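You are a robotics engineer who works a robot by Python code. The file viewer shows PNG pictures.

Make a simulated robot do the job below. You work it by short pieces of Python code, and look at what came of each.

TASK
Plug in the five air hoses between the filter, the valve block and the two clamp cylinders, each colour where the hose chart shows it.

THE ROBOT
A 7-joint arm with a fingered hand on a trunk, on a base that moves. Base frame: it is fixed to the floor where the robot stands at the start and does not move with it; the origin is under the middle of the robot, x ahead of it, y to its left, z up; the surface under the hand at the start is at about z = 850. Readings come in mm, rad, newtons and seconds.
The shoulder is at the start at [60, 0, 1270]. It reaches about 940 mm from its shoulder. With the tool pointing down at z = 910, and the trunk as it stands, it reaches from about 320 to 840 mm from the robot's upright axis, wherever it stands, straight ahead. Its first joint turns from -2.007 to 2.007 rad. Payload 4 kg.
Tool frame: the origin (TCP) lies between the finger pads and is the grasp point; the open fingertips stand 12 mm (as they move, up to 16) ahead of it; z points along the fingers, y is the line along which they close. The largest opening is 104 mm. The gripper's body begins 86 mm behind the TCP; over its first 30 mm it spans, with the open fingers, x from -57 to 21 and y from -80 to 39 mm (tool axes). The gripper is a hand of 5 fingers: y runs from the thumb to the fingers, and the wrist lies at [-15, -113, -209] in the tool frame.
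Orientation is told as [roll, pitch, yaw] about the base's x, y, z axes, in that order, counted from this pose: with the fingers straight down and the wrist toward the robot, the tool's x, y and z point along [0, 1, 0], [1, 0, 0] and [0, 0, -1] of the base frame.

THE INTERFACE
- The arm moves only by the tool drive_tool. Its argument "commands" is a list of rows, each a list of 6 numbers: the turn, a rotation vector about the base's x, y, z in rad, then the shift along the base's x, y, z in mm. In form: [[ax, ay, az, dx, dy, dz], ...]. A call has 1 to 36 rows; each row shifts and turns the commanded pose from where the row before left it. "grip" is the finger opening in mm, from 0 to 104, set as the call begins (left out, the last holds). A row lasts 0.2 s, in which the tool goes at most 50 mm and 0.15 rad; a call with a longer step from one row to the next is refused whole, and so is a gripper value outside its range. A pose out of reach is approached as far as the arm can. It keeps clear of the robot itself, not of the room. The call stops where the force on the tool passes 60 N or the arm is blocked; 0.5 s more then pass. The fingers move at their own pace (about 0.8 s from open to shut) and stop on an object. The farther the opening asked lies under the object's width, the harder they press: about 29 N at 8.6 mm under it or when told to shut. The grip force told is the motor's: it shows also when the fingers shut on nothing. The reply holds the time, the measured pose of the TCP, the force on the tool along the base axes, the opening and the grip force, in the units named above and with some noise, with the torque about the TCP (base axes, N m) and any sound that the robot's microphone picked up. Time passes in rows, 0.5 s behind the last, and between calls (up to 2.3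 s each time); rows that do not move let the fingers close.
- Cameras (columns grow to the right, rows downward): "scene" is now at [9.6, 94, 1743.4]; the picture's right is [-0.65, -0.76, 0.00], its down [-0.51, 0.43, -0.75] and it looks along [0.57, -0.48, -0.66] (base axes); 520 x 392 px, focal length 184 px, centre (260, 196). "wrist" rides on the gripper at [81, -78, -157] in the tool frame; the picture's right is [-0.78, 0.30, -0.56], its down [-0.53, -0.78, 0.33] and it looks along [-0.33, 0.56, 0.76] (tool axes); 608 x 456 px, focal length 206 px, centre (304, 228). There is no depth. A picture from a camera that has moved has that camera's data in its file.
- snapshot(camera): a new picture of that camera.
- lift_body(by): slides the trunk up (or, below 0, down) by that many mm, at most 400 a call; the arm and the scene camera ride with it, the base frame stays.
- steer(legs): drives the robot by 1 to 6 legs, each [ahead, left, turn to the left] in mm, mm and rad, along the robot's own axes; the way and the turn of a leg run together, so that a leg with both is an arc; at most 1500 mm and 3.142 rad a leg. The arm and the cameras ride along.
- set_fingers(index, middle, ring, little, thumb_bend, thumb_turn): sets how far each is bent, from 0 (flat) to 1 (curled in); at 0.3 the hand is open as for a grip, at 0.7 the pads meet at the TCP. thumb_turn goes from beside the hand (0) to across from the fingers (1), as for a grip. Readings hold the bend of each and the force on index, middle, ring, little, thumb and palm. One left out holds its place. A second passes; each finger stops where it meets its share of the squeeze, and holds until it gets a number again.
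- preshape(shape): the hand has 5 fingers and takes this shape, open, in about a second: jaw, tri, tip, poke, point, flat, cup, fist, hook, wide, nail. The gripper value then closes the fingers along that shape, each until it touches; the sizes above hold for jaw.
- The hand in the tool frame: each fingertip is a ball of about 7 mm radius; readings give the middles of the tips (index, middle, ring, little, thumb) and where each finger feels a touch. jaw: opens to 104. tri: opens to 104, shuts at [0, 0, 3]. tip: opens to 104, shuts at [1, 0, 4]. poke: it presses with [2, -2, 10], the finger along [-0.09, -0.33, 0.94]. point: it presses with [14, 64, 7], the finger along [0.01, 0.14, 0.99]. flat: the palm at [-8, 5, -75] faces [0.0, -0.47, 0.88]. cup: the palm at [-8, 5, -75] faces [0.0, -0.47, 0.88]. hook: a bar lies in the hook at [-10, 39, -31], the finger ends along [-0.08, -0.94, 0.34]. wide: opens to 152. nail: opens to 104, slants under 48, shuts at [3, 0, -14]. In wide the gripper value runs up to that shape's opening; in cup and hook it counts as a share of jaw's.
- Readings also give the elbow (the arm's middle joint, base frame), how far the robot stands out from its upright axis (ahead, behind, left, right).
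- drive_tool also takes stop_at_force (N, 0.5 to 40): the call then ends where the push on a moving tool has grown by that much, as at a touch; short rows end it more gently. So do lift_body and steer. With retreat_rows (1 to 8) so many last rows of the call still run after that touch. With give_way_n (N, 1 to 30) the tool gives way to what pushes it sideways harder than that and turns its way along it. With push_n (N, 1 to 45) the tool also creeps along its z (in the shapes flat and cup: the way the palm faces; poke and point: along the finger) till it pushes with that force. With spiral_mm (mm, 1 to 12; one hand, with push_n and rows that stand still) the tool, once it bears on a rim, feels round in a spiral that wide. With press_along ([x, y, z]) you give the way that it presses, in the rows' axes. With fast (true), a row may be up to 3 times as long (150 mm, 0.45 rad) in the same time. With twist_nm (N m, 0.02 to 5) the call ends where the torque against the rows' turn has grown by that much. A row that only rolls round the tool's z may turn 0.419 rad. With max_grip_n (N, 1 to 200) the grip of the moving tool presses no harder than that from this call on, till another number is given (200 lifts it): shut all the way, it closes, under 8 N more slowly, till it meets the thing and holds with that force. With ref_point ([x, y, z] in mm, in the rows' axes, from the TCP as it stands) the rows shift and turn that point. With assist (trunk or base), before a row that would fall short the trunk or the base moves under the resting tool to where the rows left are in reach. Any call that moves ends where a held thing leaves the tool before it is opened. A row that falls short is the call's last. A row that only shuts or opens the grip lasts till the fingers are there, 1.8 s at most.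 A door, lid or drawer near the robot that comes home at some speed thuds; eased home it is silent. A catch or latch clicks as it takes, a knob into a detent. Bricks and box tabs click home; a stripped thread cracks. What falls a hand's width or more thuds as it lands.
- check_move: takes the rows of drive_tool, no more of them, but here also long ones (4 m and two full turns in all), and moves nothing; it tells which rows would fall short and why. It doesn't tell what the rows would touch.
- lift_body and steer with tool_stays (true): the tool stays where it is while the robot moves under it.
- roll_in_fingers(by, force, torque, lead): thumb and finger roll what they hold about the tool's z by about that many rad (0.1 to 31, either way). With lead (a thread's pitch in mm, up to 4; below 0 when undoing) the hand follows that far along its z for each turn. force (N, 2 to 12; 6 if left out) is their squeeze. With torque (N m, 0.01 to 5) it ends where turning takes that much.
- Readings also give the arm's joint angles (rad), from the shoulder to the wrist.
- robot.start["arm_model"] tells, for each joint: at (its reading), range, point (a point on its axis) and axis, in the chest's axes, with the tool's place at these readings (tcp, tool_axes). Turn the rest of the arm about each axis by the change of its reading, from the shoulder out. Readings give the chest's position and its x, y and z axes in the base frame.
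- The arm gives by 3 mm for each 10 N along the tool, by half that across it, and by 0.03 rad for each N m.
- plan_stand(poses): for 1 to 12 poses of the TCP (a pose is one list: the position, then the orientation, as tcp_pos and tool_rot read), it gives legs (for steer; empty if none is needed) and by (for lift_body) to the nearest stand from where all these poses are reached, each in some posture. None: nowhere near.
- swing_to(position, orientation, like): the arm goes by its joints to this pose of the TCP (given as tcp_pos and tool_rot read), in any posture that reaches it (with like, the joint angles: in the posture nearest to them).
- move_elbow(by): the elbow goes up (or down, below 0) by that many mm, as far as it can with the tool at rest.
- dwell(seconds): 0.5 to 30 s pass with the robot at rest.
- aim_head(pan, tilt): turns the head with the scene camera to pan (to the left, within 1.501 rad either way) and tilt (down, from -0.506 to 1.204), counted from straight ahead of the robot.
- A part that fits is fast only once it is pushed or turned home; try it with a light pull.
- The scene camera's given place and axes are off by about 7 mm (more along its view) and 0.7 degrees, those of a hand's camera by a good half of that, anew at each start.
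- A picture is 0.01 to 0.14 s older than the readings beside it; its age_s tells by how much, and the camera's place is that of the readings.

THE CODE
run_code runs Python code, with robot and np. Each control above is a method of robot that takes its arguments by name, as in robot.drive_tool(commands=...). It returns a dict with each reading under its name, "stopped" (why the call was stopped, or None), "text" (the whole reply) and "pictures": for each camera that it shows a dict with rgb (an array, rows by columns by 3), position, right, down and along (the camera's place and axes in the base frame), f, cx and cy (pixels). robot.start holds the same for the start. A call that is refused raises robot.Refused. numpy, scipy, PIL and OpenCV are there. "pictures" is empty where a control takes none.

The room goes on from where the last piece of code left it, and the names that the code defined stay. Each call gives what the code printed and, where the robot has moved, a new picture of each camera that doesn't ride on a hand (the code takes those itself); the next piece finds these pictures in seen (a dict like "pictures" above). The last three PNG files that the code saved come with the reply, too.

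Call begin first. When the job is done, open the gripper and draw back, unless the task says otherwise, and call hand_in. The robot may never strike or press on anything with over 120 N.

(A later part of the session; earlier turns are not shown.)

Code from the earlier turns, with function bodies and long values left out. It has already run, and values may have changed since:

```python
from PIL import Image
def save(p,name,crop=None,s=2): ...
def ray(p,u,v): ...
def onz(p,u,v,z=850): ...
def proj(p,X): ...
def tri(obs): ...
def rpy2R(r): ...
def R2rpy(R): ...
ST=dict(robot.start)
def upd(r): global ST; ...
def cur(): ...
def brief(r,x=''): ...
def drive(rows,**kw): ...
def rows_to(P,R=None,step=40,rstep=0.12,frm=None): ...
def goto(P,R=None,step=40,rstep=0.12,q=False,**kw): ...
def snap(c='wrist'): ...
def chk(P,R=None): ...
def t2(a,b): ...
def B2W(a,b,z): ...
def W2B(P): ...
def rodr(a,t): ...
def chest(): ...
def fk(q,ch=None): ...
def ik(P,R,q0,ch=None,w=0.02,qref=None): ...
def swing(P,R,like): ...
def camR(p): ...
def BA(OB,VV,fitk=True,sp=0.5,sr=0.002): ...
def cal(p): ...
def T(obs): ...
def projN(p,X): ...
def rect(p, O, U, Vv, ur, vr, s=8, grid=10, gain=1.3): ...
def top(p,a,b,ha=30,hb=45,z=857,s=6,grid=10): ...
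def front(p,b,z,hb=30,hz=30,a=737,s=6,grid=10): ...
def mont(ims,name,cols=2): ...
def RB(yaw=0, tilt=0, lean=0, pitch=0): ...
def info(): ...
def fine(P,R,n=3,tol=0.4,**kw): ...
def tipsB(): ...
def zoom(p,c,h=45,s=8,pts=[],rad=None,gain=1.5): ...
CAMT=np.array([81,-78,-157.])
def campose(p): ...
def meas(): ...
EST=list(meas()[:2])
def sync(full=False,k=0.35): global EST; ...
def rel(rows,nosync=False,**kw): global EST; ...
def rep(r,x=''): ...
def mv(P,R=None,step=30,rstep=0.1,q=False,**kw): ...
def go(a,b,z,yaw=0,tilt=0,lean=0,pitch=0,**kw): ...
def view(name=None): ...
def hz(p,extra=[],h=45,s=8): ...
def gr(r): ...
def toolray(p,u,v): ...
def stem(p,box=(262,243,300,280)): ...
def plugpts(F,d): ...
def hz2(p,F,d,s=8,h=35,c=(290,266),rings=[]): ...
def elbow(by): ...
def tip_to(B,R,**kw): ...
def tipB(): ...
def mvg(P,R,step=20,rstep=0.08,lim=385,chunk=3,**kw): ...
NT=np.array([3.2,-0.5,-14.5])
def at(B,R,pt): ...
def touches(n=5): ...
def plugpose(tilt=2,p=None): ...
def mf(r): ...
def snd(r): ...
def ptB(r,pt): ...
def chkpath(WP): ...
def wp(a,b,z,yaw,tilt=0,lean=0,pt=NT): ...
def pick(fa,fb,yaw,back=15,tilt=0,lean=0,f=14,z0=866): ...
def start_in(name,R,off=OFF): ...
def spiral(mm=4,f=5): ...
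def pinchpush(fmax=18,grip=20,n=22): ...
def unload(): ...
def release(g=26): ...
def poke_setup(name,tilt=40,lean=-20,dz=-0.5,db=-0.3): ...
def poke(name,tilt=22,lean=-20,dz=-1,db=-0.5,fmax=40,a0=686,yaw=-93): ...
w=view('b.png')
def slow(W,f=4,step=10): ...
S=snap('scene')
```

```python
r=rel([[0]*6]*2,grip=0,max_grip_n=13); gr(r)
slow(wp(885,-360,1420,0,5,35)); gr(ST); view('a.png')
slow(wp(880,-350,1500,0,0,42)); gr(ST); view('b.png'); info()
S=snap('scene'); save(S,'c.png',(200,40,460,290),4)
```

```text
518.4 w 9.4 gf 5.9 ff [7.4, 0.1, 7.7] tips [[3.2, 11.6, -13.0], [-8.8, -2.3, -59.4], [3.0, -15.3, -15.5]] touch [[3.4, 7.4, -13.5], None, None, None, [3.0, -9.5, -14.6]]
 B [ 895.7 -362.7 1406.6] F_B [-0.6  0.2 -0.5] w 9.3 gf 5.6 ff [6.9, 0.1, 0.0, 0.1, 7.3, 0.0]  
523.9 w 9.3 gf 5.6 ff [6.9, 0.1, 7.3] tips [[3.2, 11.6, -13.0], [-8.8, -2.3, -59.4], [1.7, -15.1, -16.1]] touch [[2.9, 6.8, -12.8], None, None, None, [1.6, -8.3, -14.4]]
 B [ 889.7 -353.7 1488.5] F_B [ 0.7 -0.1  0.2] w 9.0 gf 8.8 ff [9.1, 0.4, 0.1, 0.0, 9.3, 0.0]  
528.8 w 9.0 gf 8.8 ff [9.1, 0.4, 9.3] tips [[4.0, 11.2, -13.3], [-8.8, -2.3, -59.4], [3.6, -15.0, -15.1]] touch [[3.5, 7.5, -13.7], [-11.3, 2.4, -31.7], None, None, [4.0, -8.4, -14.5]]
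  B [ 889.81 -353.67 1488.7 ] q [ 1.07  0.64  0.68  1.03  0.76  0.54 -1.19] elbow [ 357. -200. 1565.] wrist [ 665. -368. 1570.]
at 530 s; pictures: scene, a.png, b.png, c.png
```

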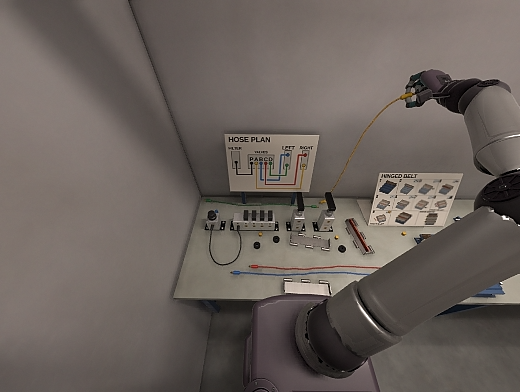

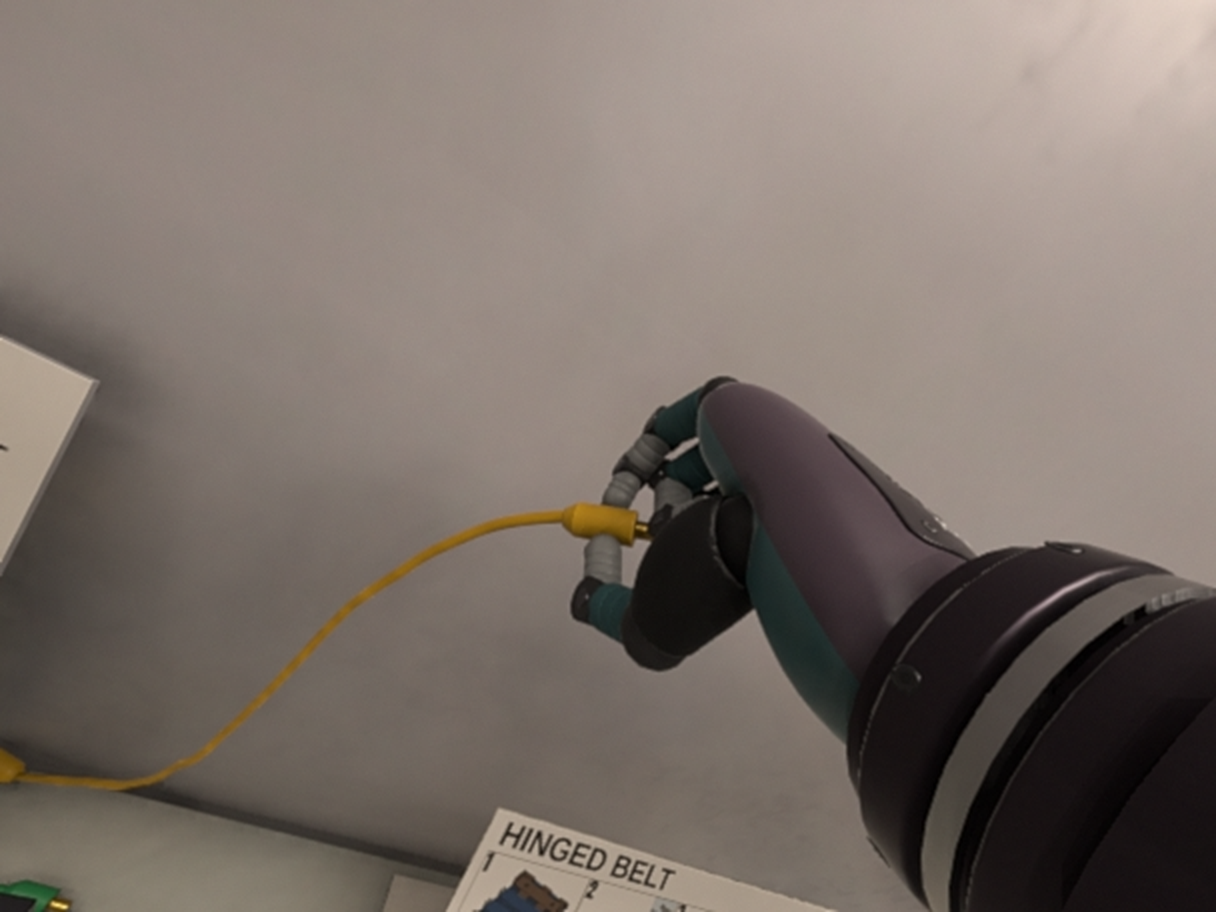

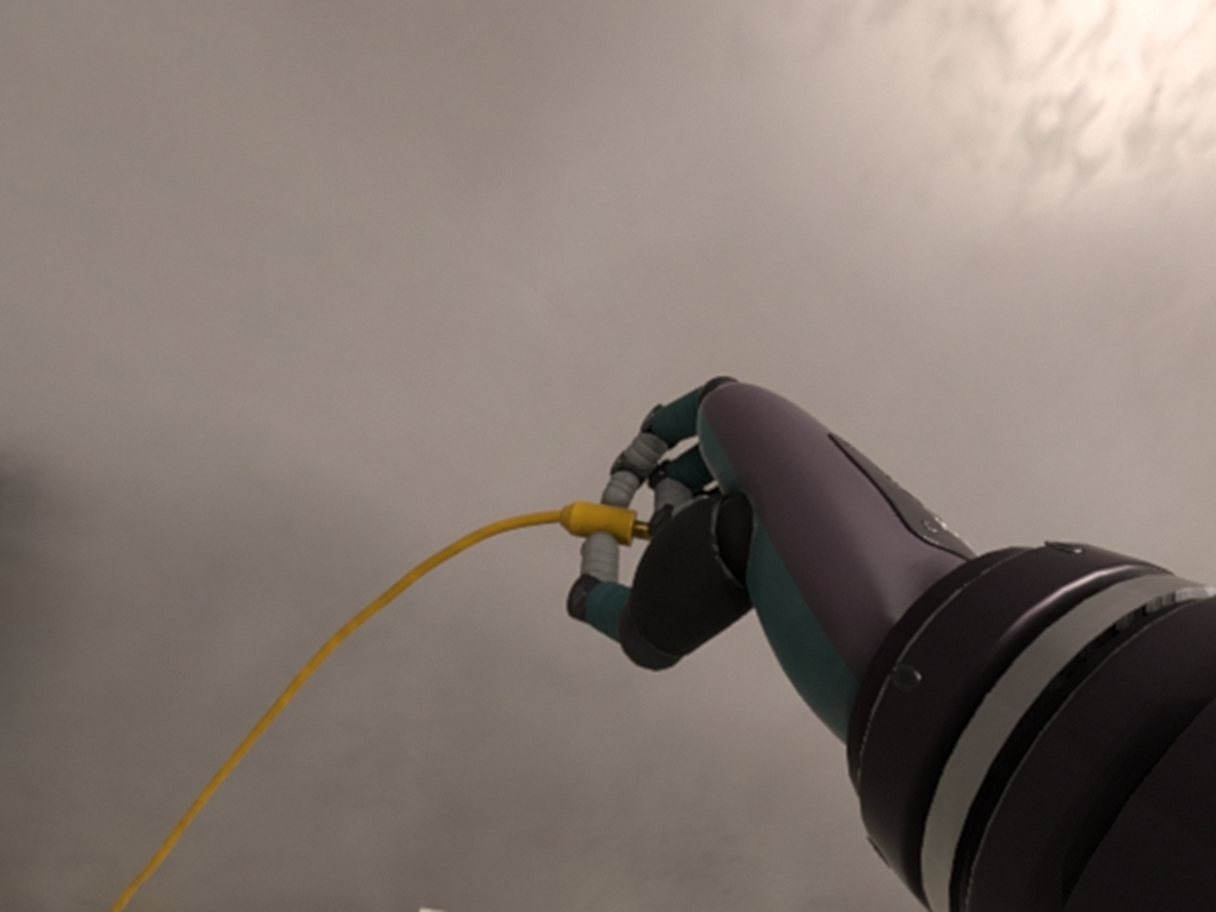

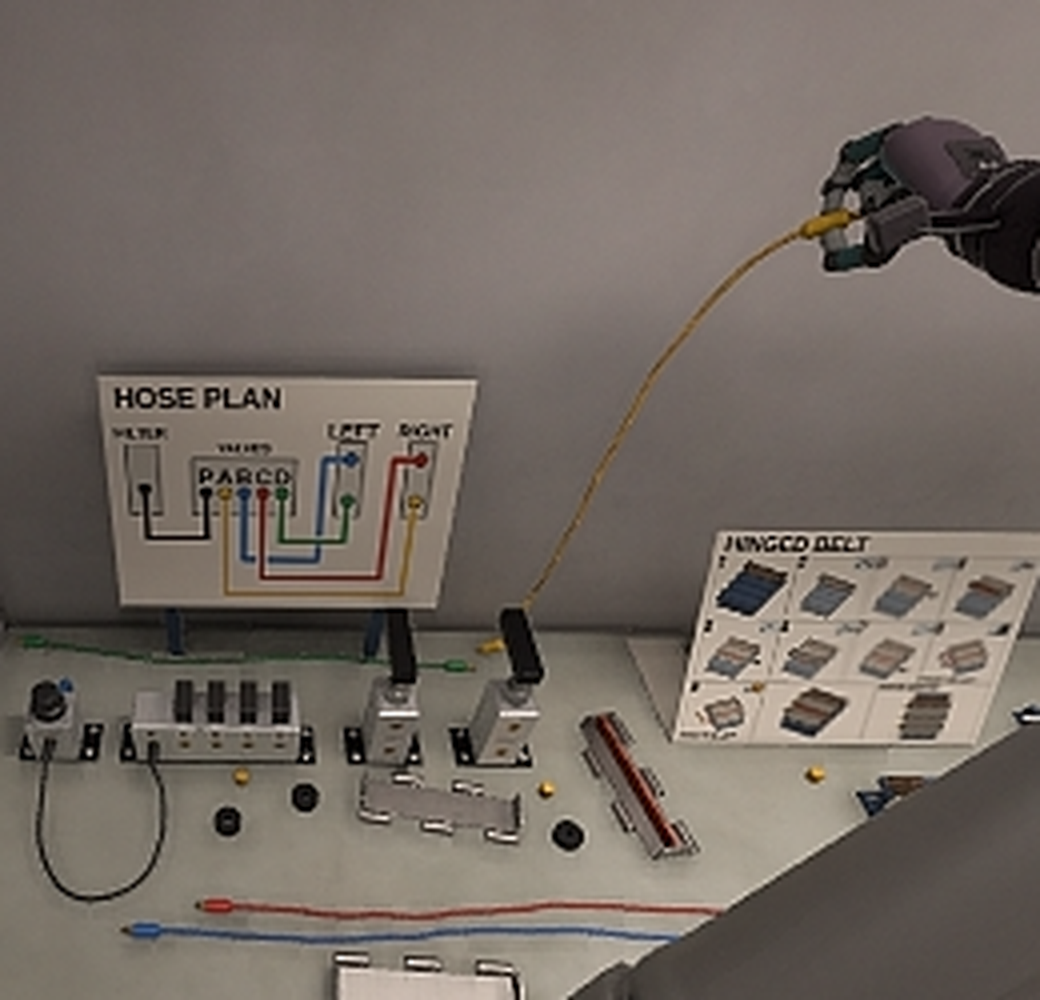

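```python
def wq(a,b,z,yaw,tilt=0,lean=0,pitch=0,pt=NT):
    R=RB(yaw,tilt,lean,pitch); return at((a,b,z),R,pt),R
chkpath([wq(870,-350,1540,0,0,48,-40),wq(850,-350,1640,0,0,55,-45),wq(720,-360,1640,0,0,50,-45),wq(580,-360,1640,0,0,40,-45)])
slow(wq(870,-350,1540,0,0,48,-40)); gr(ST)
slow(wq(850,-350,1640,0,0,55,-45)); gr(ST); view('b.png'); info()
S=snap('scene'); save(S,'c.png',(200,0,520,290),3.5)
```

```text
5 every row is in reach
 B [ 880.3 -357.6 1533.6] F_B [-0.7  0.3  0. ] w 9.5 gf 8.9 ff [10.2, 0.2, 0.0, 0.0, 10.5, 0.0]  
534.8 w 9.5 gf 8.9 ff [10.2, 0.2, 10.5] tips [[3.7, 10.9, -14.6], [-8.8, -2.3, -59.4], [2.9, -14.4, -15.0]] touch [[3.9, 7.1, -14.8], None, None, None, [3.8, -8.8, -13.7]]
 B [ 863.  -356.9 1636.7] F_B [-0.7  0.1 -0.6] w 8.9 gf 12.8 ff [12.5, 0.0, 0.0, 0.0, 12.7, 0.0]  
539.7 w 8.9 gf 12.8 ff [12.5, 0.0, 12.7] tips [[2.9, 10.6, -13.6], [-8.8, -2.3, -59.4], [2.9, -14.4, -15.0]] touch [[2.7, 7.4, -14.0], None, None, None, [4.1, -9.3, -14.5]]
  B [ 862.77 -357.24 1636.9 ] q [ 1.22  0.58  0.98  0.91  0.65  0.54 -1.85] elbow [ 323. -197. 1572.] wrist [ 625. -349. 1668.]
at 541 s; pictures: scene, b.png, c.png
```

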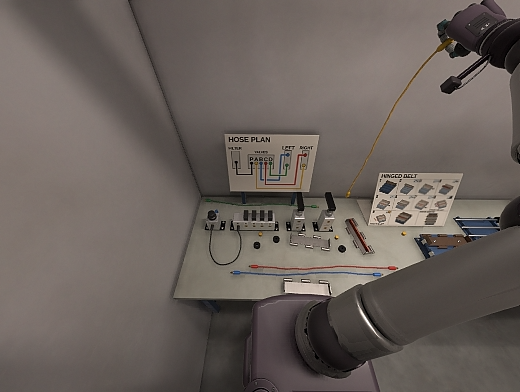

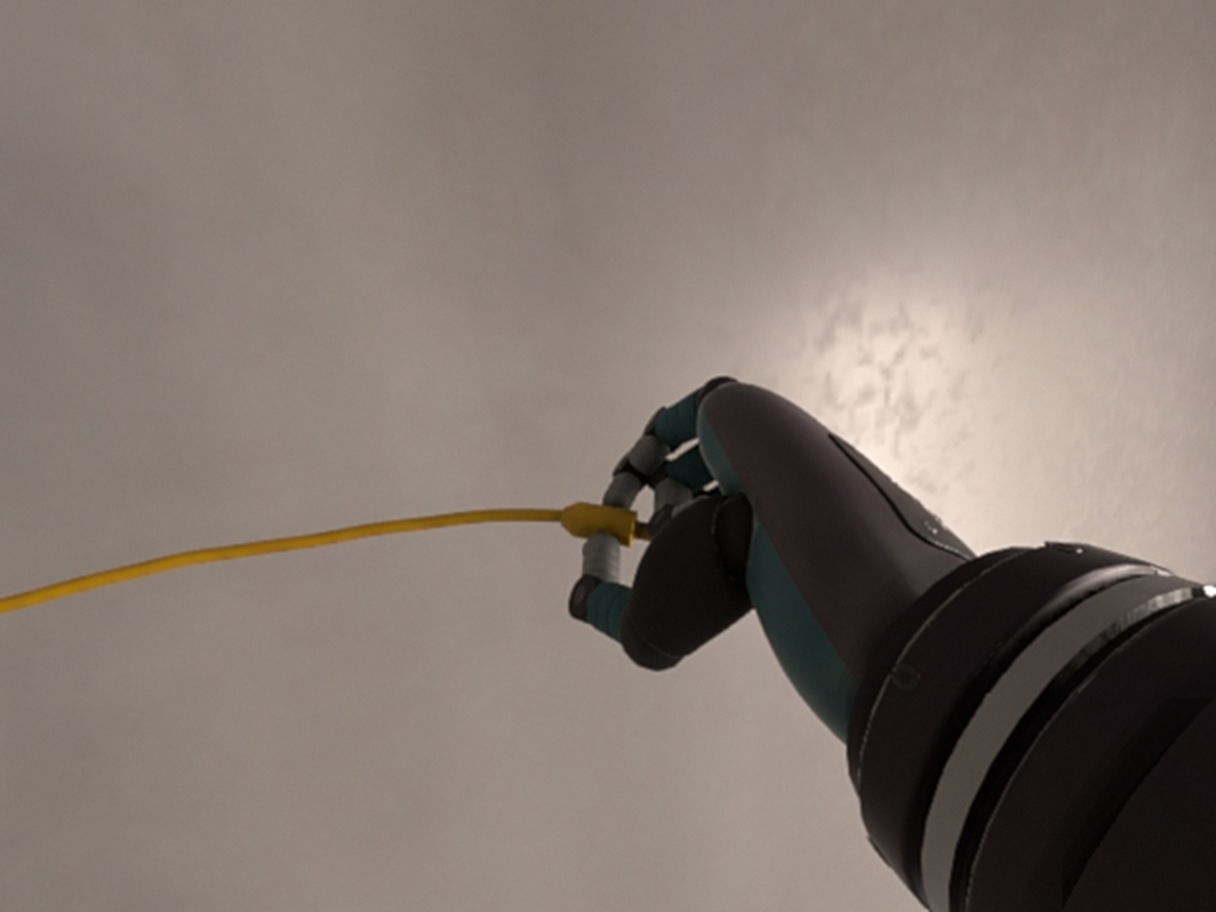

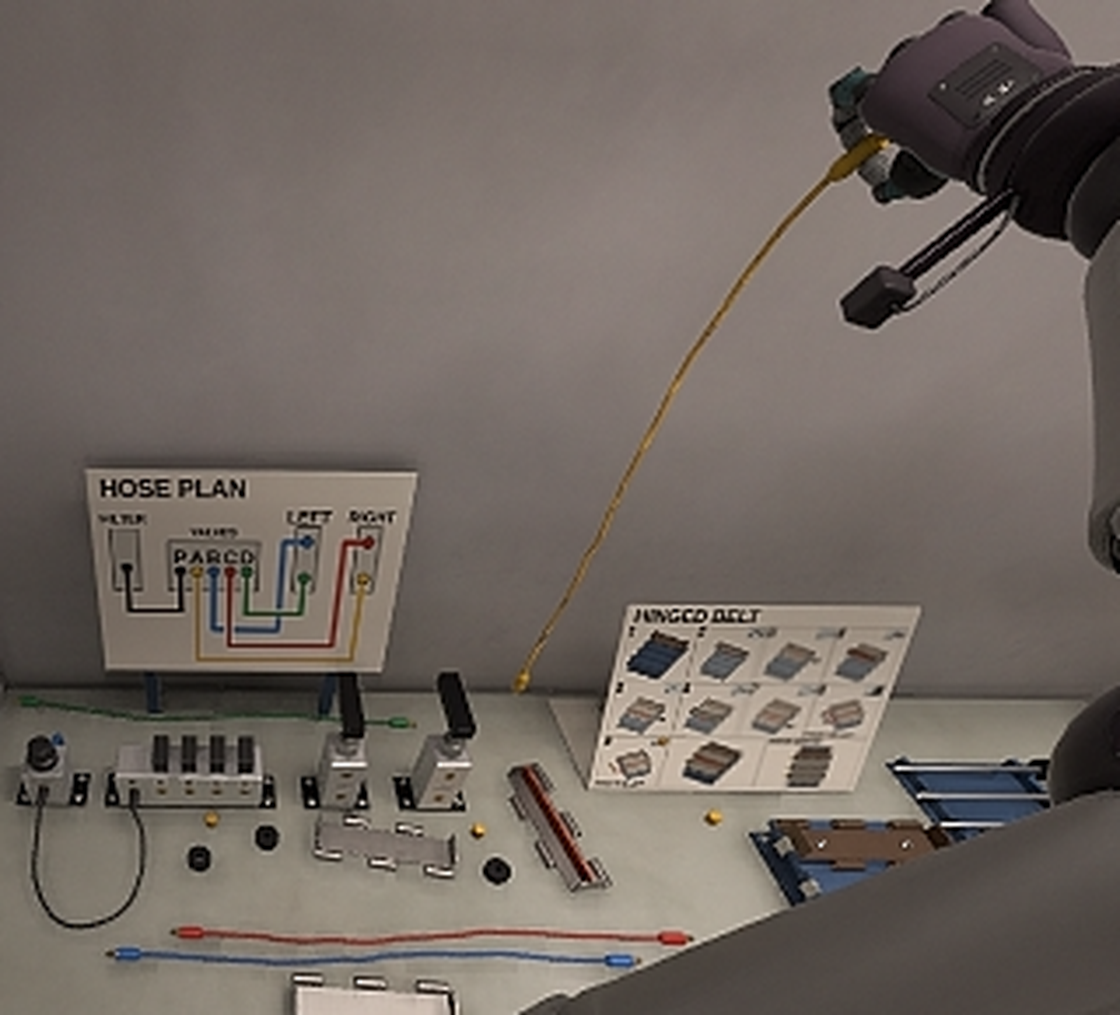

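```python
slow(wq(700,-350,1645,0,0,45,-50),step=8); gr(ST); info()
r=upd(robot.steer(legs=[[-110,0,0]],stop_at_force=5)); rep(r); sync(True); gr(r)
r=upd(robot.steer(legs=[[0,130,0]],stop_at_force=5)); rep(r); sync(True); gr(r); print(W2B(r['robot x, y, heading'])); info()
chkpath([wq(585,0,1645,0,0,40,-50),wq(585,175,1645,0,0,40,-50),wq(585,170,1540,0,0,35,-50),wq(582,50,1350,0,0,25,-40),wq(580,-200,1080,0,5,10,-20),wq(580,-420,880,0,5,0,0)])
```

```text
B [ 708.4 -358.4 1641. ] F_B [ 0.1  0.4 -1. ] w 8.8 gf 13.4 ff [12.1, 0.0, 0.0, 0.1, 12.4, 0.0]  
550.0 w 8.8 gf 13.4 ff [12.1, 0.0, 12.4] tips [[3.0, 11.5, -13.2], [-8.8, -2.3, -59.4], [2.1, -14.8, -14.6]] touch [[3.3, 6.9, -14.0], None, None, None, [3.5, -9.0, -12.2]]
  B [ 708.39 -358.44 1641.  ] q [ 1.77  0.14  0.98  1.29  1.1   0.77 -2.06] elbow [ 245.  -65. 1626.] wrist [ 480. -316. 1698.]
 B [ 598.4 -360.1 1642.3] F_B [ 0.2 -0.9 -0.1] w 9.0 gf 10.6 ff [13.2, 0.0, 0.0, 0.0, 13.5, 0.1]  
552.8 w 9.0 gf 10.6 ff [13.2, 0.0, 13.5] tips [[3.0, 11.5, -13.2], [-8.8, -2.3, -59.4], [3.7, -14.7, -14.7]] touch [[3.4, 7.2, -13.3], None, None, None, [4.7, -9.0, -13.2]]
 B [ 598.7 -230.  1641.2] F_B [ 1.1 -0.3 -0.8] w 8.5 gf 5.5 ff [7.6, 0.1, 0.0, 0.0, 7.9, 0.1]  
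556.3 w 8.5 gf 5.5 ff [7.6, 0.1, 7.9] tips [[3.0, 11.5, -13.2], [-8.8, -2.3, -59.4], [2.9, -15.2, -15.0]] touch [[3.9, 7.2, -13.2], None, None, None, [2.7, -8.7, -14.4]]
[ 84.15 111.68  -0.2 ]
  B [ 598.71 -230.02 1641.2 ] q [ 1.77  0.14  0.98  1.29  1.1   0.77 -2.05] elbow [ 136.   61. 1623.] wrist [ 371. -187. 1697.]
12 would fall short: row 3, 8 (row 3: joint 2 at its end (1 is at the shoulder); short by 52.0 mm and 0.0 rad; another posture of the arm reaches the last pose; with assist the robot looks for a place from which the rows are in reach)
at 557 s; pictures: scene
```

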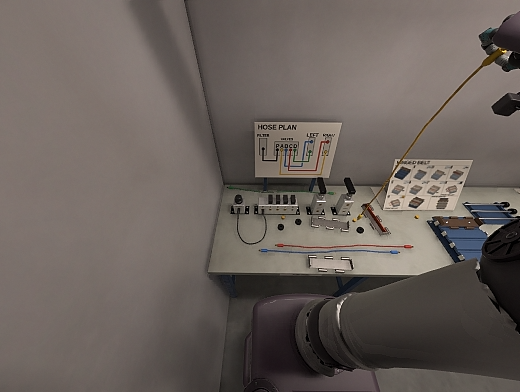

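```python
r=upd(robot.lift_body(by=-130,tool_stays=True)); rep(r); sync(True); gr(r); info()
PATH=[wq(590,0,1640,0,0,35,-50),wq(590,175,1640,0,0,35,-50),wq(590,170,1540,0,0,35,-50),wq(582,50,1350,0,0,25,-40),wq(580,-200,1080,0,5,10,-20),wq(580,-420,880,0,5,0,0)]
chkpath(PATH)
```

```text
B [ 598.7 -229.9 1641.4] F_B [ 0.5 -0.1  0.2] w 8.8 gf 5.5 ff [7.9, 0.1, 0.1, 0.0, 8.2, 0.0]  
561.5 w 8.8 gf 5.5 ff [7.9, 0.1, 8.2] tips [[3.0, 11.5, -13.2], [-8.8, -2.3, -59.4], [2.4, -14.7, -15.8]] touch [[2.9, 5.8, -13.1], None, None, None, [3.4, -9.3, -14.0]]
  B [ 598.68 -229.93 1641.4 ] q [ 1.36  0.33  0.82  0.65  0.52  0.97 -1.5 ] elbow [ 169.    2. 1482.] wrist [ 371. -187. 1698.]
12 every row is in reach
at 562 s; pictures: scene
```

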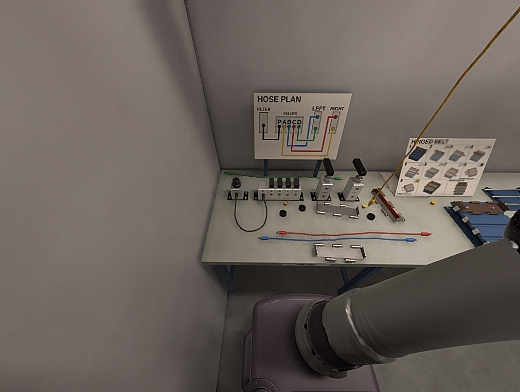

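```python
S=snap('scene'); print(W2B(onz(S,372,204,955)))
slow(wq(590,0,1640,0,0,35,-50),step=8); gr(ST); info()
slow(wq(590,150,1640,0,0,35,-50),step=8); gr(ST); info()
upd(robot.dwell(seconds=3))
S=snap('scene'); save(S,'c.png',(180,120,400,290),5); w=view('b.png'); S_=S
```

```text
[ 638.49 -244.74  955.  ]
 B [ 598.7   -9.6 1635.8] F_B [ 0.1 -1.3 -0.3] w 8.8 gf 5.4 ff [7.3, 0.1, 0.1, 0.0, 7.4, 0.1]  
572.9 w 8.8 gf 5.4 ff [7.3, 0.1, 7.4] tips [[3.0, 10.0, -13.4], [-8.8, -2.3, -59.4], [1.9, -15.1, -14.1]] touch [[3.3, 6.1, -14.4], None, None, None, [2.5, -9.9, -13.1]]
  B [ 598.68   -9.58 1635.8 ] q [ 1.43 -0.18  0.9   0.99  0.41  0.89 -1.08] elbow [ 139.  173. 1496.] wrist [ 385.   62. 1715.]
 B [ 599.1  139.9 1634.6] F_B [ 0.2 -0.4 -0.8] w 8.4 gf 5.5 ff [7.4, 0.0, 0.0, 0.1, 7.7, 0.0]  
579.6 w 8.4 gf 5.5 ff [7.4, 0.0, 7.7] tips [[2.4, 11.6, -13.3], [-8.8, -2.3, -59.4], [2.6, -15.2, -14.0]] touch [[3.2, 6.3, -12.9], None, None, None, [3.4, -9.0, -13.6]]
  B [ 599.12  139.94 1634.6 ] q [ 1.12 -0.18  1.14  0.95 -0.26  0.96 -0.52] elbow [ 117.  169. 1494.] wrist [ 384.  212. 1714.]
at 583 s; pictures: scene, c.png, b.png
```

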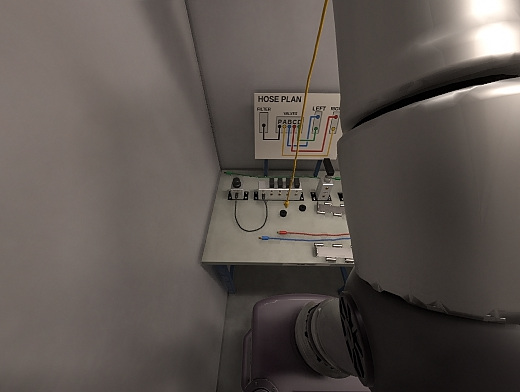

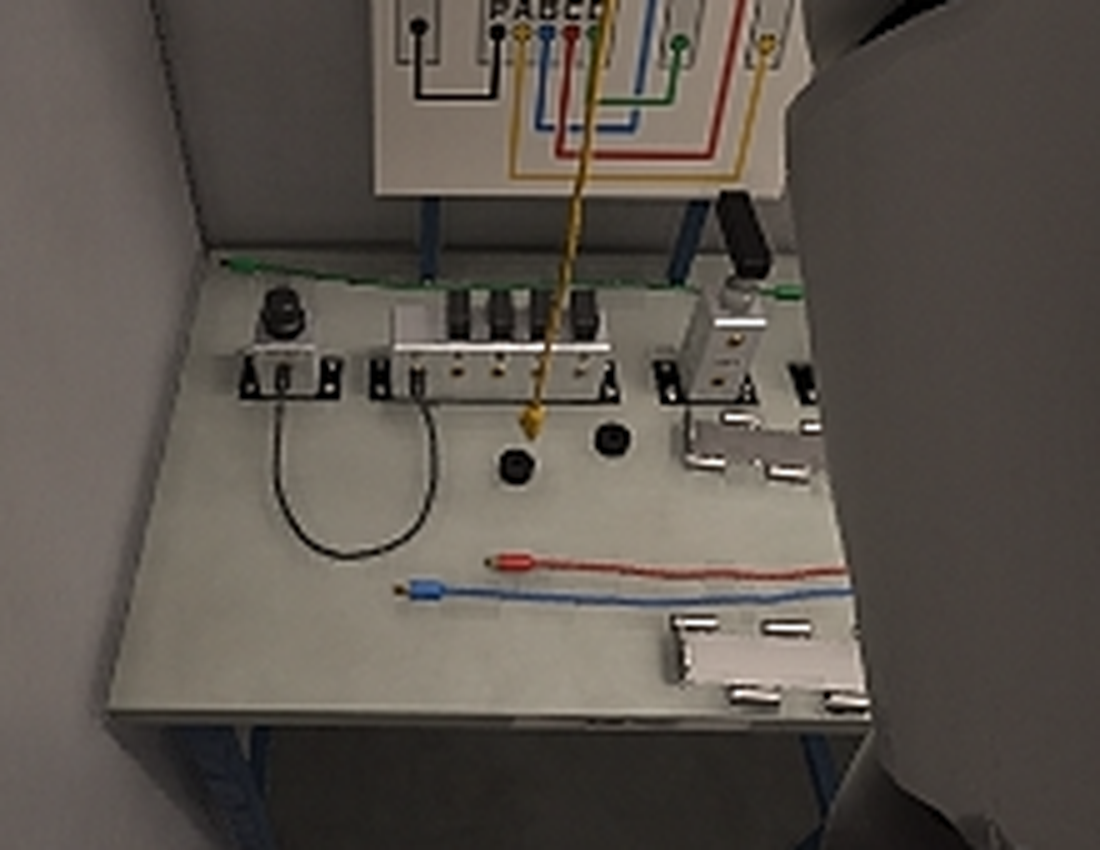

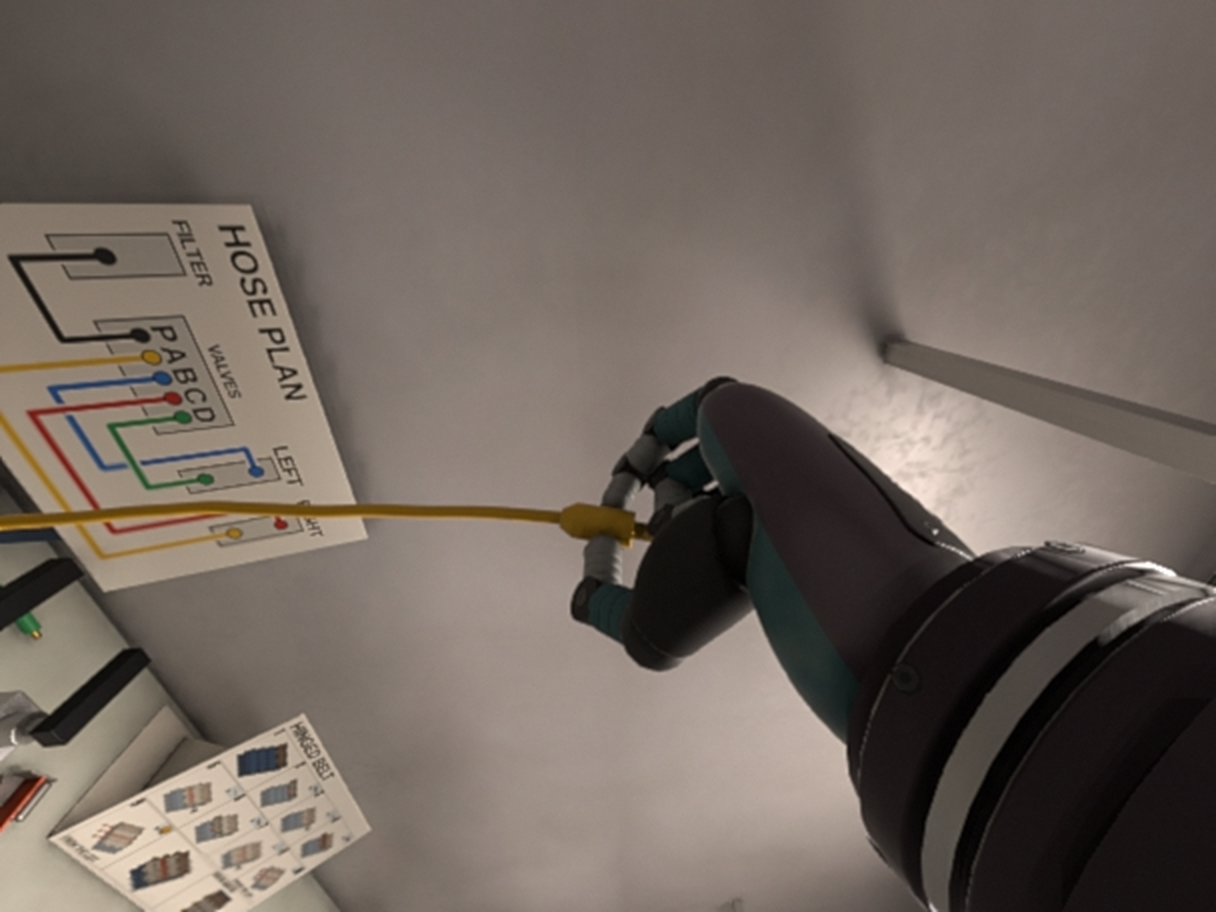

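```python
o=W2B(onz(S_,180+516/5,120+467/5,858))-[649,157,858]; print(o)
for z in (930,950,970): print(W2B(onz(S_,286.4,208,z))-o)
```

```text
[ 3.66 -5.5   0.  ]
[628.01 150.6  930.  ]
[612.66 154.12 950.  ]
[597.31 157.64 970.  ]
at 583 s; pictures: none, as the robot has not moved
```

```python
slow(wq(578,222,1635,0,0,32,-50),step=6); upd(robot.dwell(seconds=2)); gr(ST)
S=snap('scene'); a1=Image.fromarray(S['rgb']).crop((220,160,340,270)).resize((600,550),Image.LANCZOS)
slow(wq(578,215,1545,0,0,32,-50),step=6)
S=snap('scene'); a2=Image.fromarray(S['rgb']).crop((220,160,340,270)).resize((600,550),Image.LANCZOS)
slow(wq(578,120,1480,0,0,30,-48),step=8); gr(ST); info()
S=snap('scene'); a3=Image.fromarray(S['rgb']).crop((220,160,340,270)).resize((600,550),Image.LANCZOS)
mont([a1,a2,a3],'a.png',3)
```

```text
B [ 587.3  212.3 1630.1] F_B [ 0.5 -0.2 -0.8] w 8.4 gf 5.5 ff [7.2, 0.0, 0.0, 0.0, 7.4, 0.0]  
591.7 w 8.4 gf 6.6 ff [7.1, 0.0, 7.5] tips [[2.4, 11.6, -13.3], [-8.8, -2.3, -59.4], [3.2, -15.0, -13.9]] touch [[2.8, 5.5, -13.6], None, None, None, [3.0, -8.8, -13.9]]
 B [ 585.8  203.1 1541.8] F_B [ 0.1 -0.6 -0.9] w 9.2 gf 12.6 ff [13.2, 0.0, 0.0, 0.0, 13.3, 0.0]  
 B [ 587.6  108.4 1474.9] F_B [-0.2 -0.8  0.4] w 8.8 gf 12.8 ff [12.5, 0.0, 0.1, 0.0, 12.7, 0.0]  
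602.0 w 8.8 gf 12.8 ff [12.5, 0.0, 12.7] tips [[3.8, 11.0, -13.1], [-8.8, -2.3, -59.4], [3.6, -14.3, -15.0]] touch [[3.3, 6.3, -14.8], None, None, None, [3.3, -8.4, -14.0]]
  B [ 587.59  108.37 1474.9 ] q [ 0.38 -0.31  0.47  1.6  -0.55  0.65 -0.18] elbow [  47.  150. 1483.] wrist [ 382.  190. 1569.]
at 602 s; pictures: scene, a.png
```

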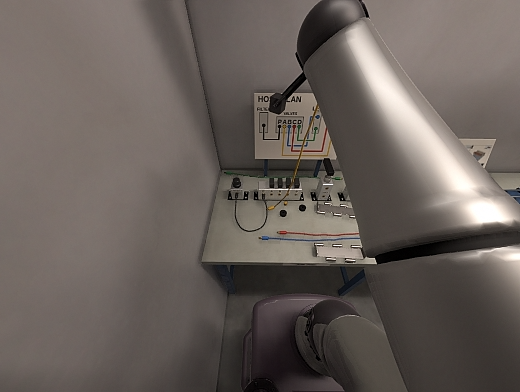

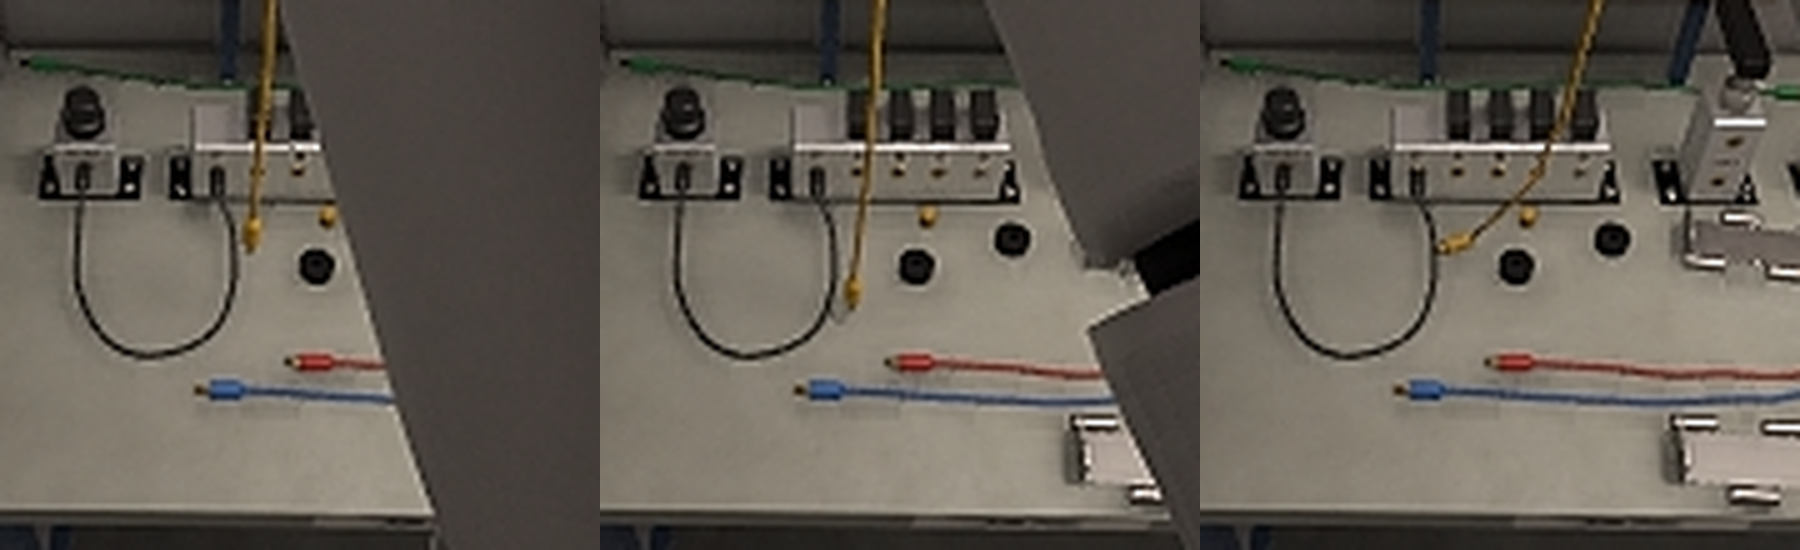

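```python
def sc(box=(220,160,380,280),s=4):
    S=snap('scene'); return Image.fromarray(S['rgb']).crop(box).resize(((box[2]-box[0])*s,(box[3]-box[1])*s),Image.LANCZOS)
slow(wq(578,190,1540,0,0,32,-50),step=6); a1=sc()
r=upd(robot.steer(legs=[[-90,0,0]],tool_stays=True)); rep(r); sync(True); gr(r); info()
slow(wq(560,200,1545,0,0,30,-50),step=6); upd(robot.dwell(seconds=1)); a2=sc()
slow(wq(550,110,1515,0,0,28,-48),step=6); a3=sc(); gr(ST)
mont([a1,a2,a3],'a.png',3)
```

```text
B [ 587.   178.4 1534.3] F_B [ 0.1 -0.1 -1.4] w 8.8 gf 13.2 ff [12.6, 0.1, 0.0, 0.1, 12.5, 0.1]  
 B [ 586.8  178.6 1534.3] F_B [-0.6 -0.1 -1.1] w 8.8 gf 13.3 ff [12.4, 0.1, 0.0, 0.0, 12.6, 0.1]  
610.2 w 8.8 gf 13.3 ff [12.4, 0.1, 12.6] tips [[3.8, 11.0, -13.1], [-8.8, -2.3, -59.4], [3.6, -14.3, -15.0]] touch [[3.6, 6.2, -13.7], None, None, None, [2.6, -8.9, -14.3]]
  B [ 586.76  178.62 1534.3 ] q [ 0.34  0.12  0.89  1.13 -1.09  0.99  0.02] elbow [  91.   99. 1495.] wrist [ 379.  260. 1622.]
 B [ 566.7  188.3 1540.1] F_B [-0.3 -0.1  0.2] w 8.8 gf 5.7 ff [7.0, 0.0, 0.0, 0.1, 7.2, 0.1]  
 B [ 556.2   97.4 1510. ] F_B [-0.2  0.4 -0.5] w 9.2 gf 5.7 ff [7.0, 0.1, 0.0, 0.1, 6.9, 0.1]  
618.1 w 9.2 gf 5.7 ff [7.0, 0.1, 6.9] tips [[3.0, 10.9, -13.0], [-8.8, -2.3, -59.4], [1.8, -14.6, -13.9]] touch [[3.1, 7.3, -13.5], None, None, None, [2.8, -8.3, -14.8]]
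at 618 s; pictures: scene, a.png
```

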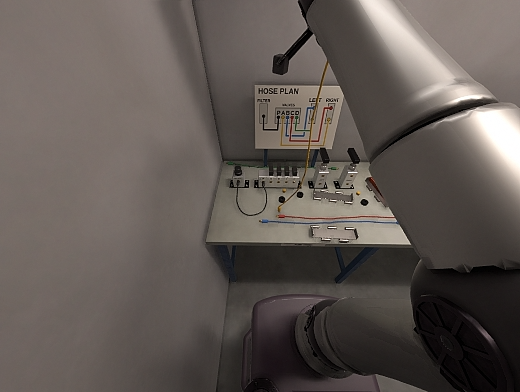

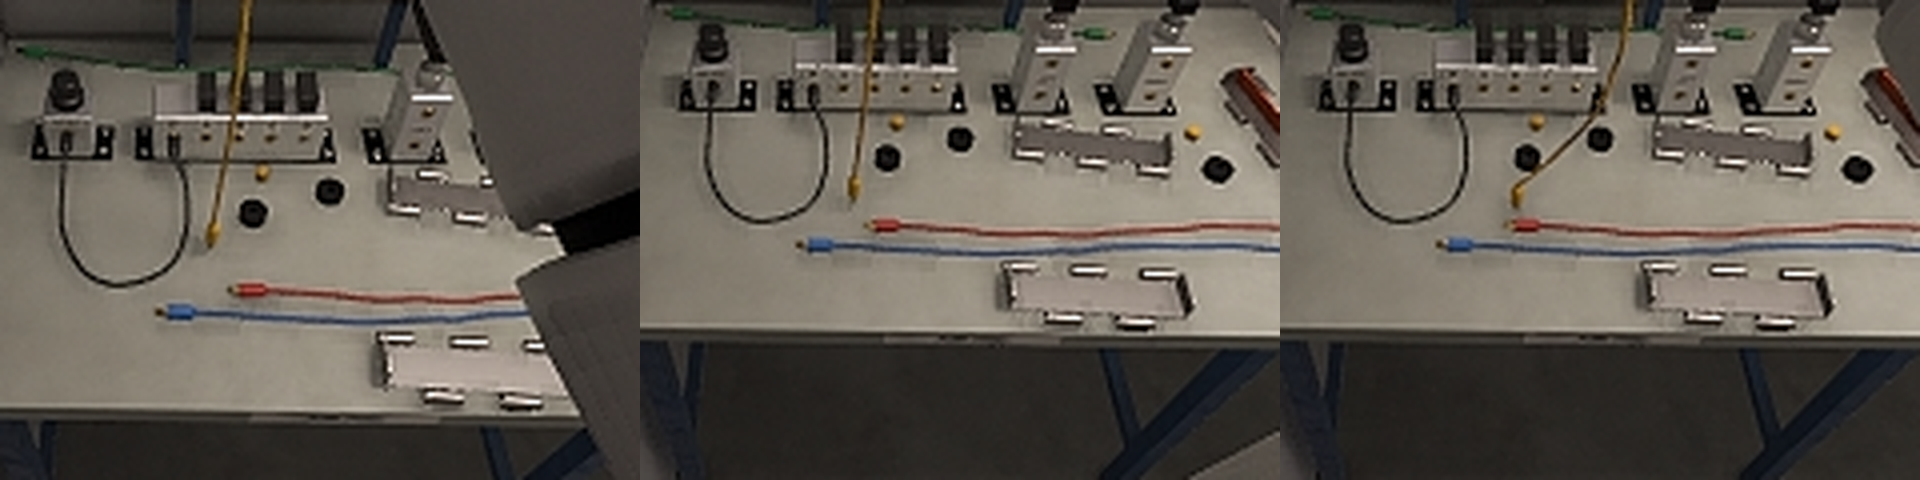

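```python
slow(wq(565,228,1552,0,0,30,-50),step=6); upd(robot.dwell(seconds=1.5)); a1=sc()
slow(wq(562,170,1530,0,0,28,-50),step=6)
slow(wq(560,40,1480,0,0,26,-46),step=6); a2=sc()
slow(wq(565,-60,1400,0,0,24,-42),step=8); a3=sc(); gr(ST); info()
mont([a1,a2,a3],'a.png',3)
```

```text
B [ 573.5  216.4 1549.4] F_B [-0.8 -0.2 -0.1] w 8.9 gf 12.9 ff [12.5, 0.0, 0.0, 0.0, 12.9, 0.0]  
 B [ 569.   159.2 1523.3] F_B [0.1 0.2 0. ] w 8.6 gf 12.7 ff [12.2, 0.1, 0.0, 0.0, 12.3, 0.0]  
 B [ 566.1   26.7 1474.8] F_B [-0.1 -0.7 -0.2] w 8.6 gf 12.5 ff [13.0, 0.0, 0.0, 0.0, 13.1, 0.0]  
 B [ 572.1  -72.7 1392.4] F_B [0.  0.  0.2] w 8.7 gf 5.4 ff [8.7, 0.1, 0.0, 0.1, 8.8, 0.0]  
641.4 w 8.7 gf 5.4 ff [8.7, 0.1, 8.8] tips [[2.9, 11.6, -13.3], [-8.8, -2.3, -59.4], [1.6, -14.3, -14.9]] touch [[2.6, 7.1, -12.8], None, None, None, [1.3, -7.7, -14.4]]
  B [ 572.15  -72.72 1392.4 ] q [ 0.58 -0.02  0.28  1.56 -0.14  0.4  -0.64] elbow [  48.  116. 1499.] wrist [ 383.   14. 1509.]
at 641 s; pictures: scene, a.png
```

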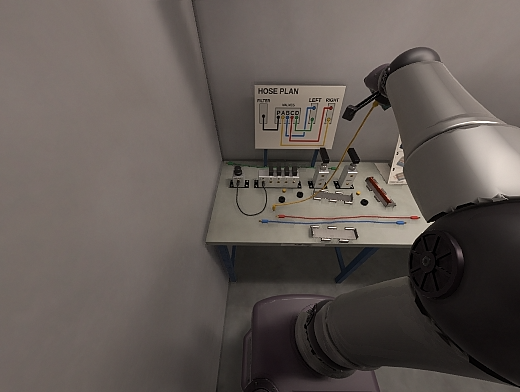

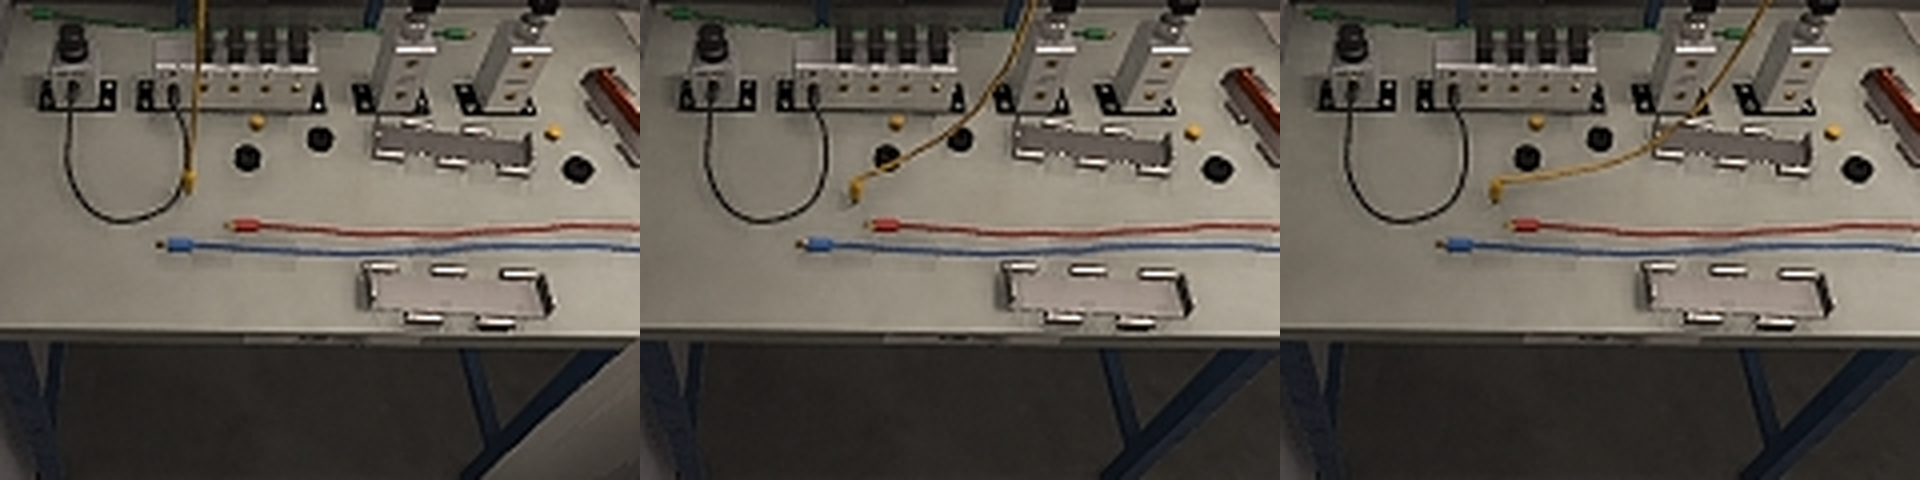

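```python
slow(wq(570,-190,1240,0,0,18,-35),step=8); gr(ST)
r=upd(robot.steer(legs=[[90,-110,0]],tool_stays=True)); rep(r); sync(True); gr(r); info(); print(W2B(r['robot x, y, heading']))
slow(wq(574,-320,1070,0,0,10,-20),step=8); gr(ST); a1=sc((180,160,400,290),3)
slow(wq(576,-410,940,0,0,3,-8),step=8); gr(ST); a2=sc((180,160,400,290),3); info()
mont([a1,a2],'a.png',2); w=view('b.png')
```

```text
B [ 575.4 -201.6 1230.7] F_B [0.3 1.  0.5] w 9.4 gf 6.1 ff [8.4, 0.0, 0.1, 0.0, 8.4, 0.0]  
650.3 w 9.4 gf 6.1 ff [8.4, 0.0, 8.4] tips [[2.9, 11.6, -13.3], [-8.8, -2.3, -59.4], [2.3, -14.7, -14.7]] touch [[2.5, 7.0, -14.0], None, None, None, [2.9, -8.6, -14.3]]
 B [ 576.5 -201.6 1231.4] F_B [-0.2  0.6  0.7] w 9.4 gf 5.6 ff [8.4, 0.1, 0.1, 0.0, 8.3, 0.0]  
654.0 w 9.4 gf 5.6 ff [8.4, 0.1, 8.3] tips [[2.9, 11.6, -13.3], [-8.8, -2.3, -59.4], [2.3, -14.7, -14.7]] touch [[2.5, 6.9, -14.0], None, None, None, [2.9, -9.0, -14.1]]
  B [ 576.46 -201.61 1231.4 ] q [ 1.16 -0.16  0.64  2.05  0.94  0.21 -1.62] elbow [ 124.   48. 1495.] wrist [ 403. -121. 1374.]
[86.27 -3.46 -0.2 ]
 B [ 576.9 -329.5 1058.1] F_B [-0.4 -0.3 -0.5] w 9.4 gf 5.5 ff [8.3, 0.1, 0.0, 0.1, 8.3, 0.0]  
663.5 w 9.4 gf 5.5 ff [8.3, 0.1, 8.3] tips [[2.9, 11.6, -13.3], [-8.8, -2.3, -59.4], [2.5, -14.0, -14.7]] touch [[3.3, 6.8, -13.6], None, None, None, [2.6, -9.2, -14.3]]
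 B [ 578.9 -417.4  926.5] F_B [-0.7 -0.7 -0.4] w 9.4 gf 6.1 ff [8.1, 0.1, 0.0, 0.1, 8.1, 0.0]  
671.0 w 9.4 gf 6.1 ff [8.1, 0.1, 8.1] tips [[2.9, 11.6, -13.3], [-8.8, -2.3, -59.4], [2.5, -14.0, -14.7]] touch [[3.0, 7.5, -14.5], None, None, None, [3.2, -9.3, -14.4]]
  B [ 578.86 -417.36  926.5 ] q [ 1.04  0.85  0.17  1.52  1.    0.43 -1.86] elbow [ 279. -228. 1377.] wrist [ 454. -402. 1130.]
at 671 s; pictures: scene, a.png, b.png
```

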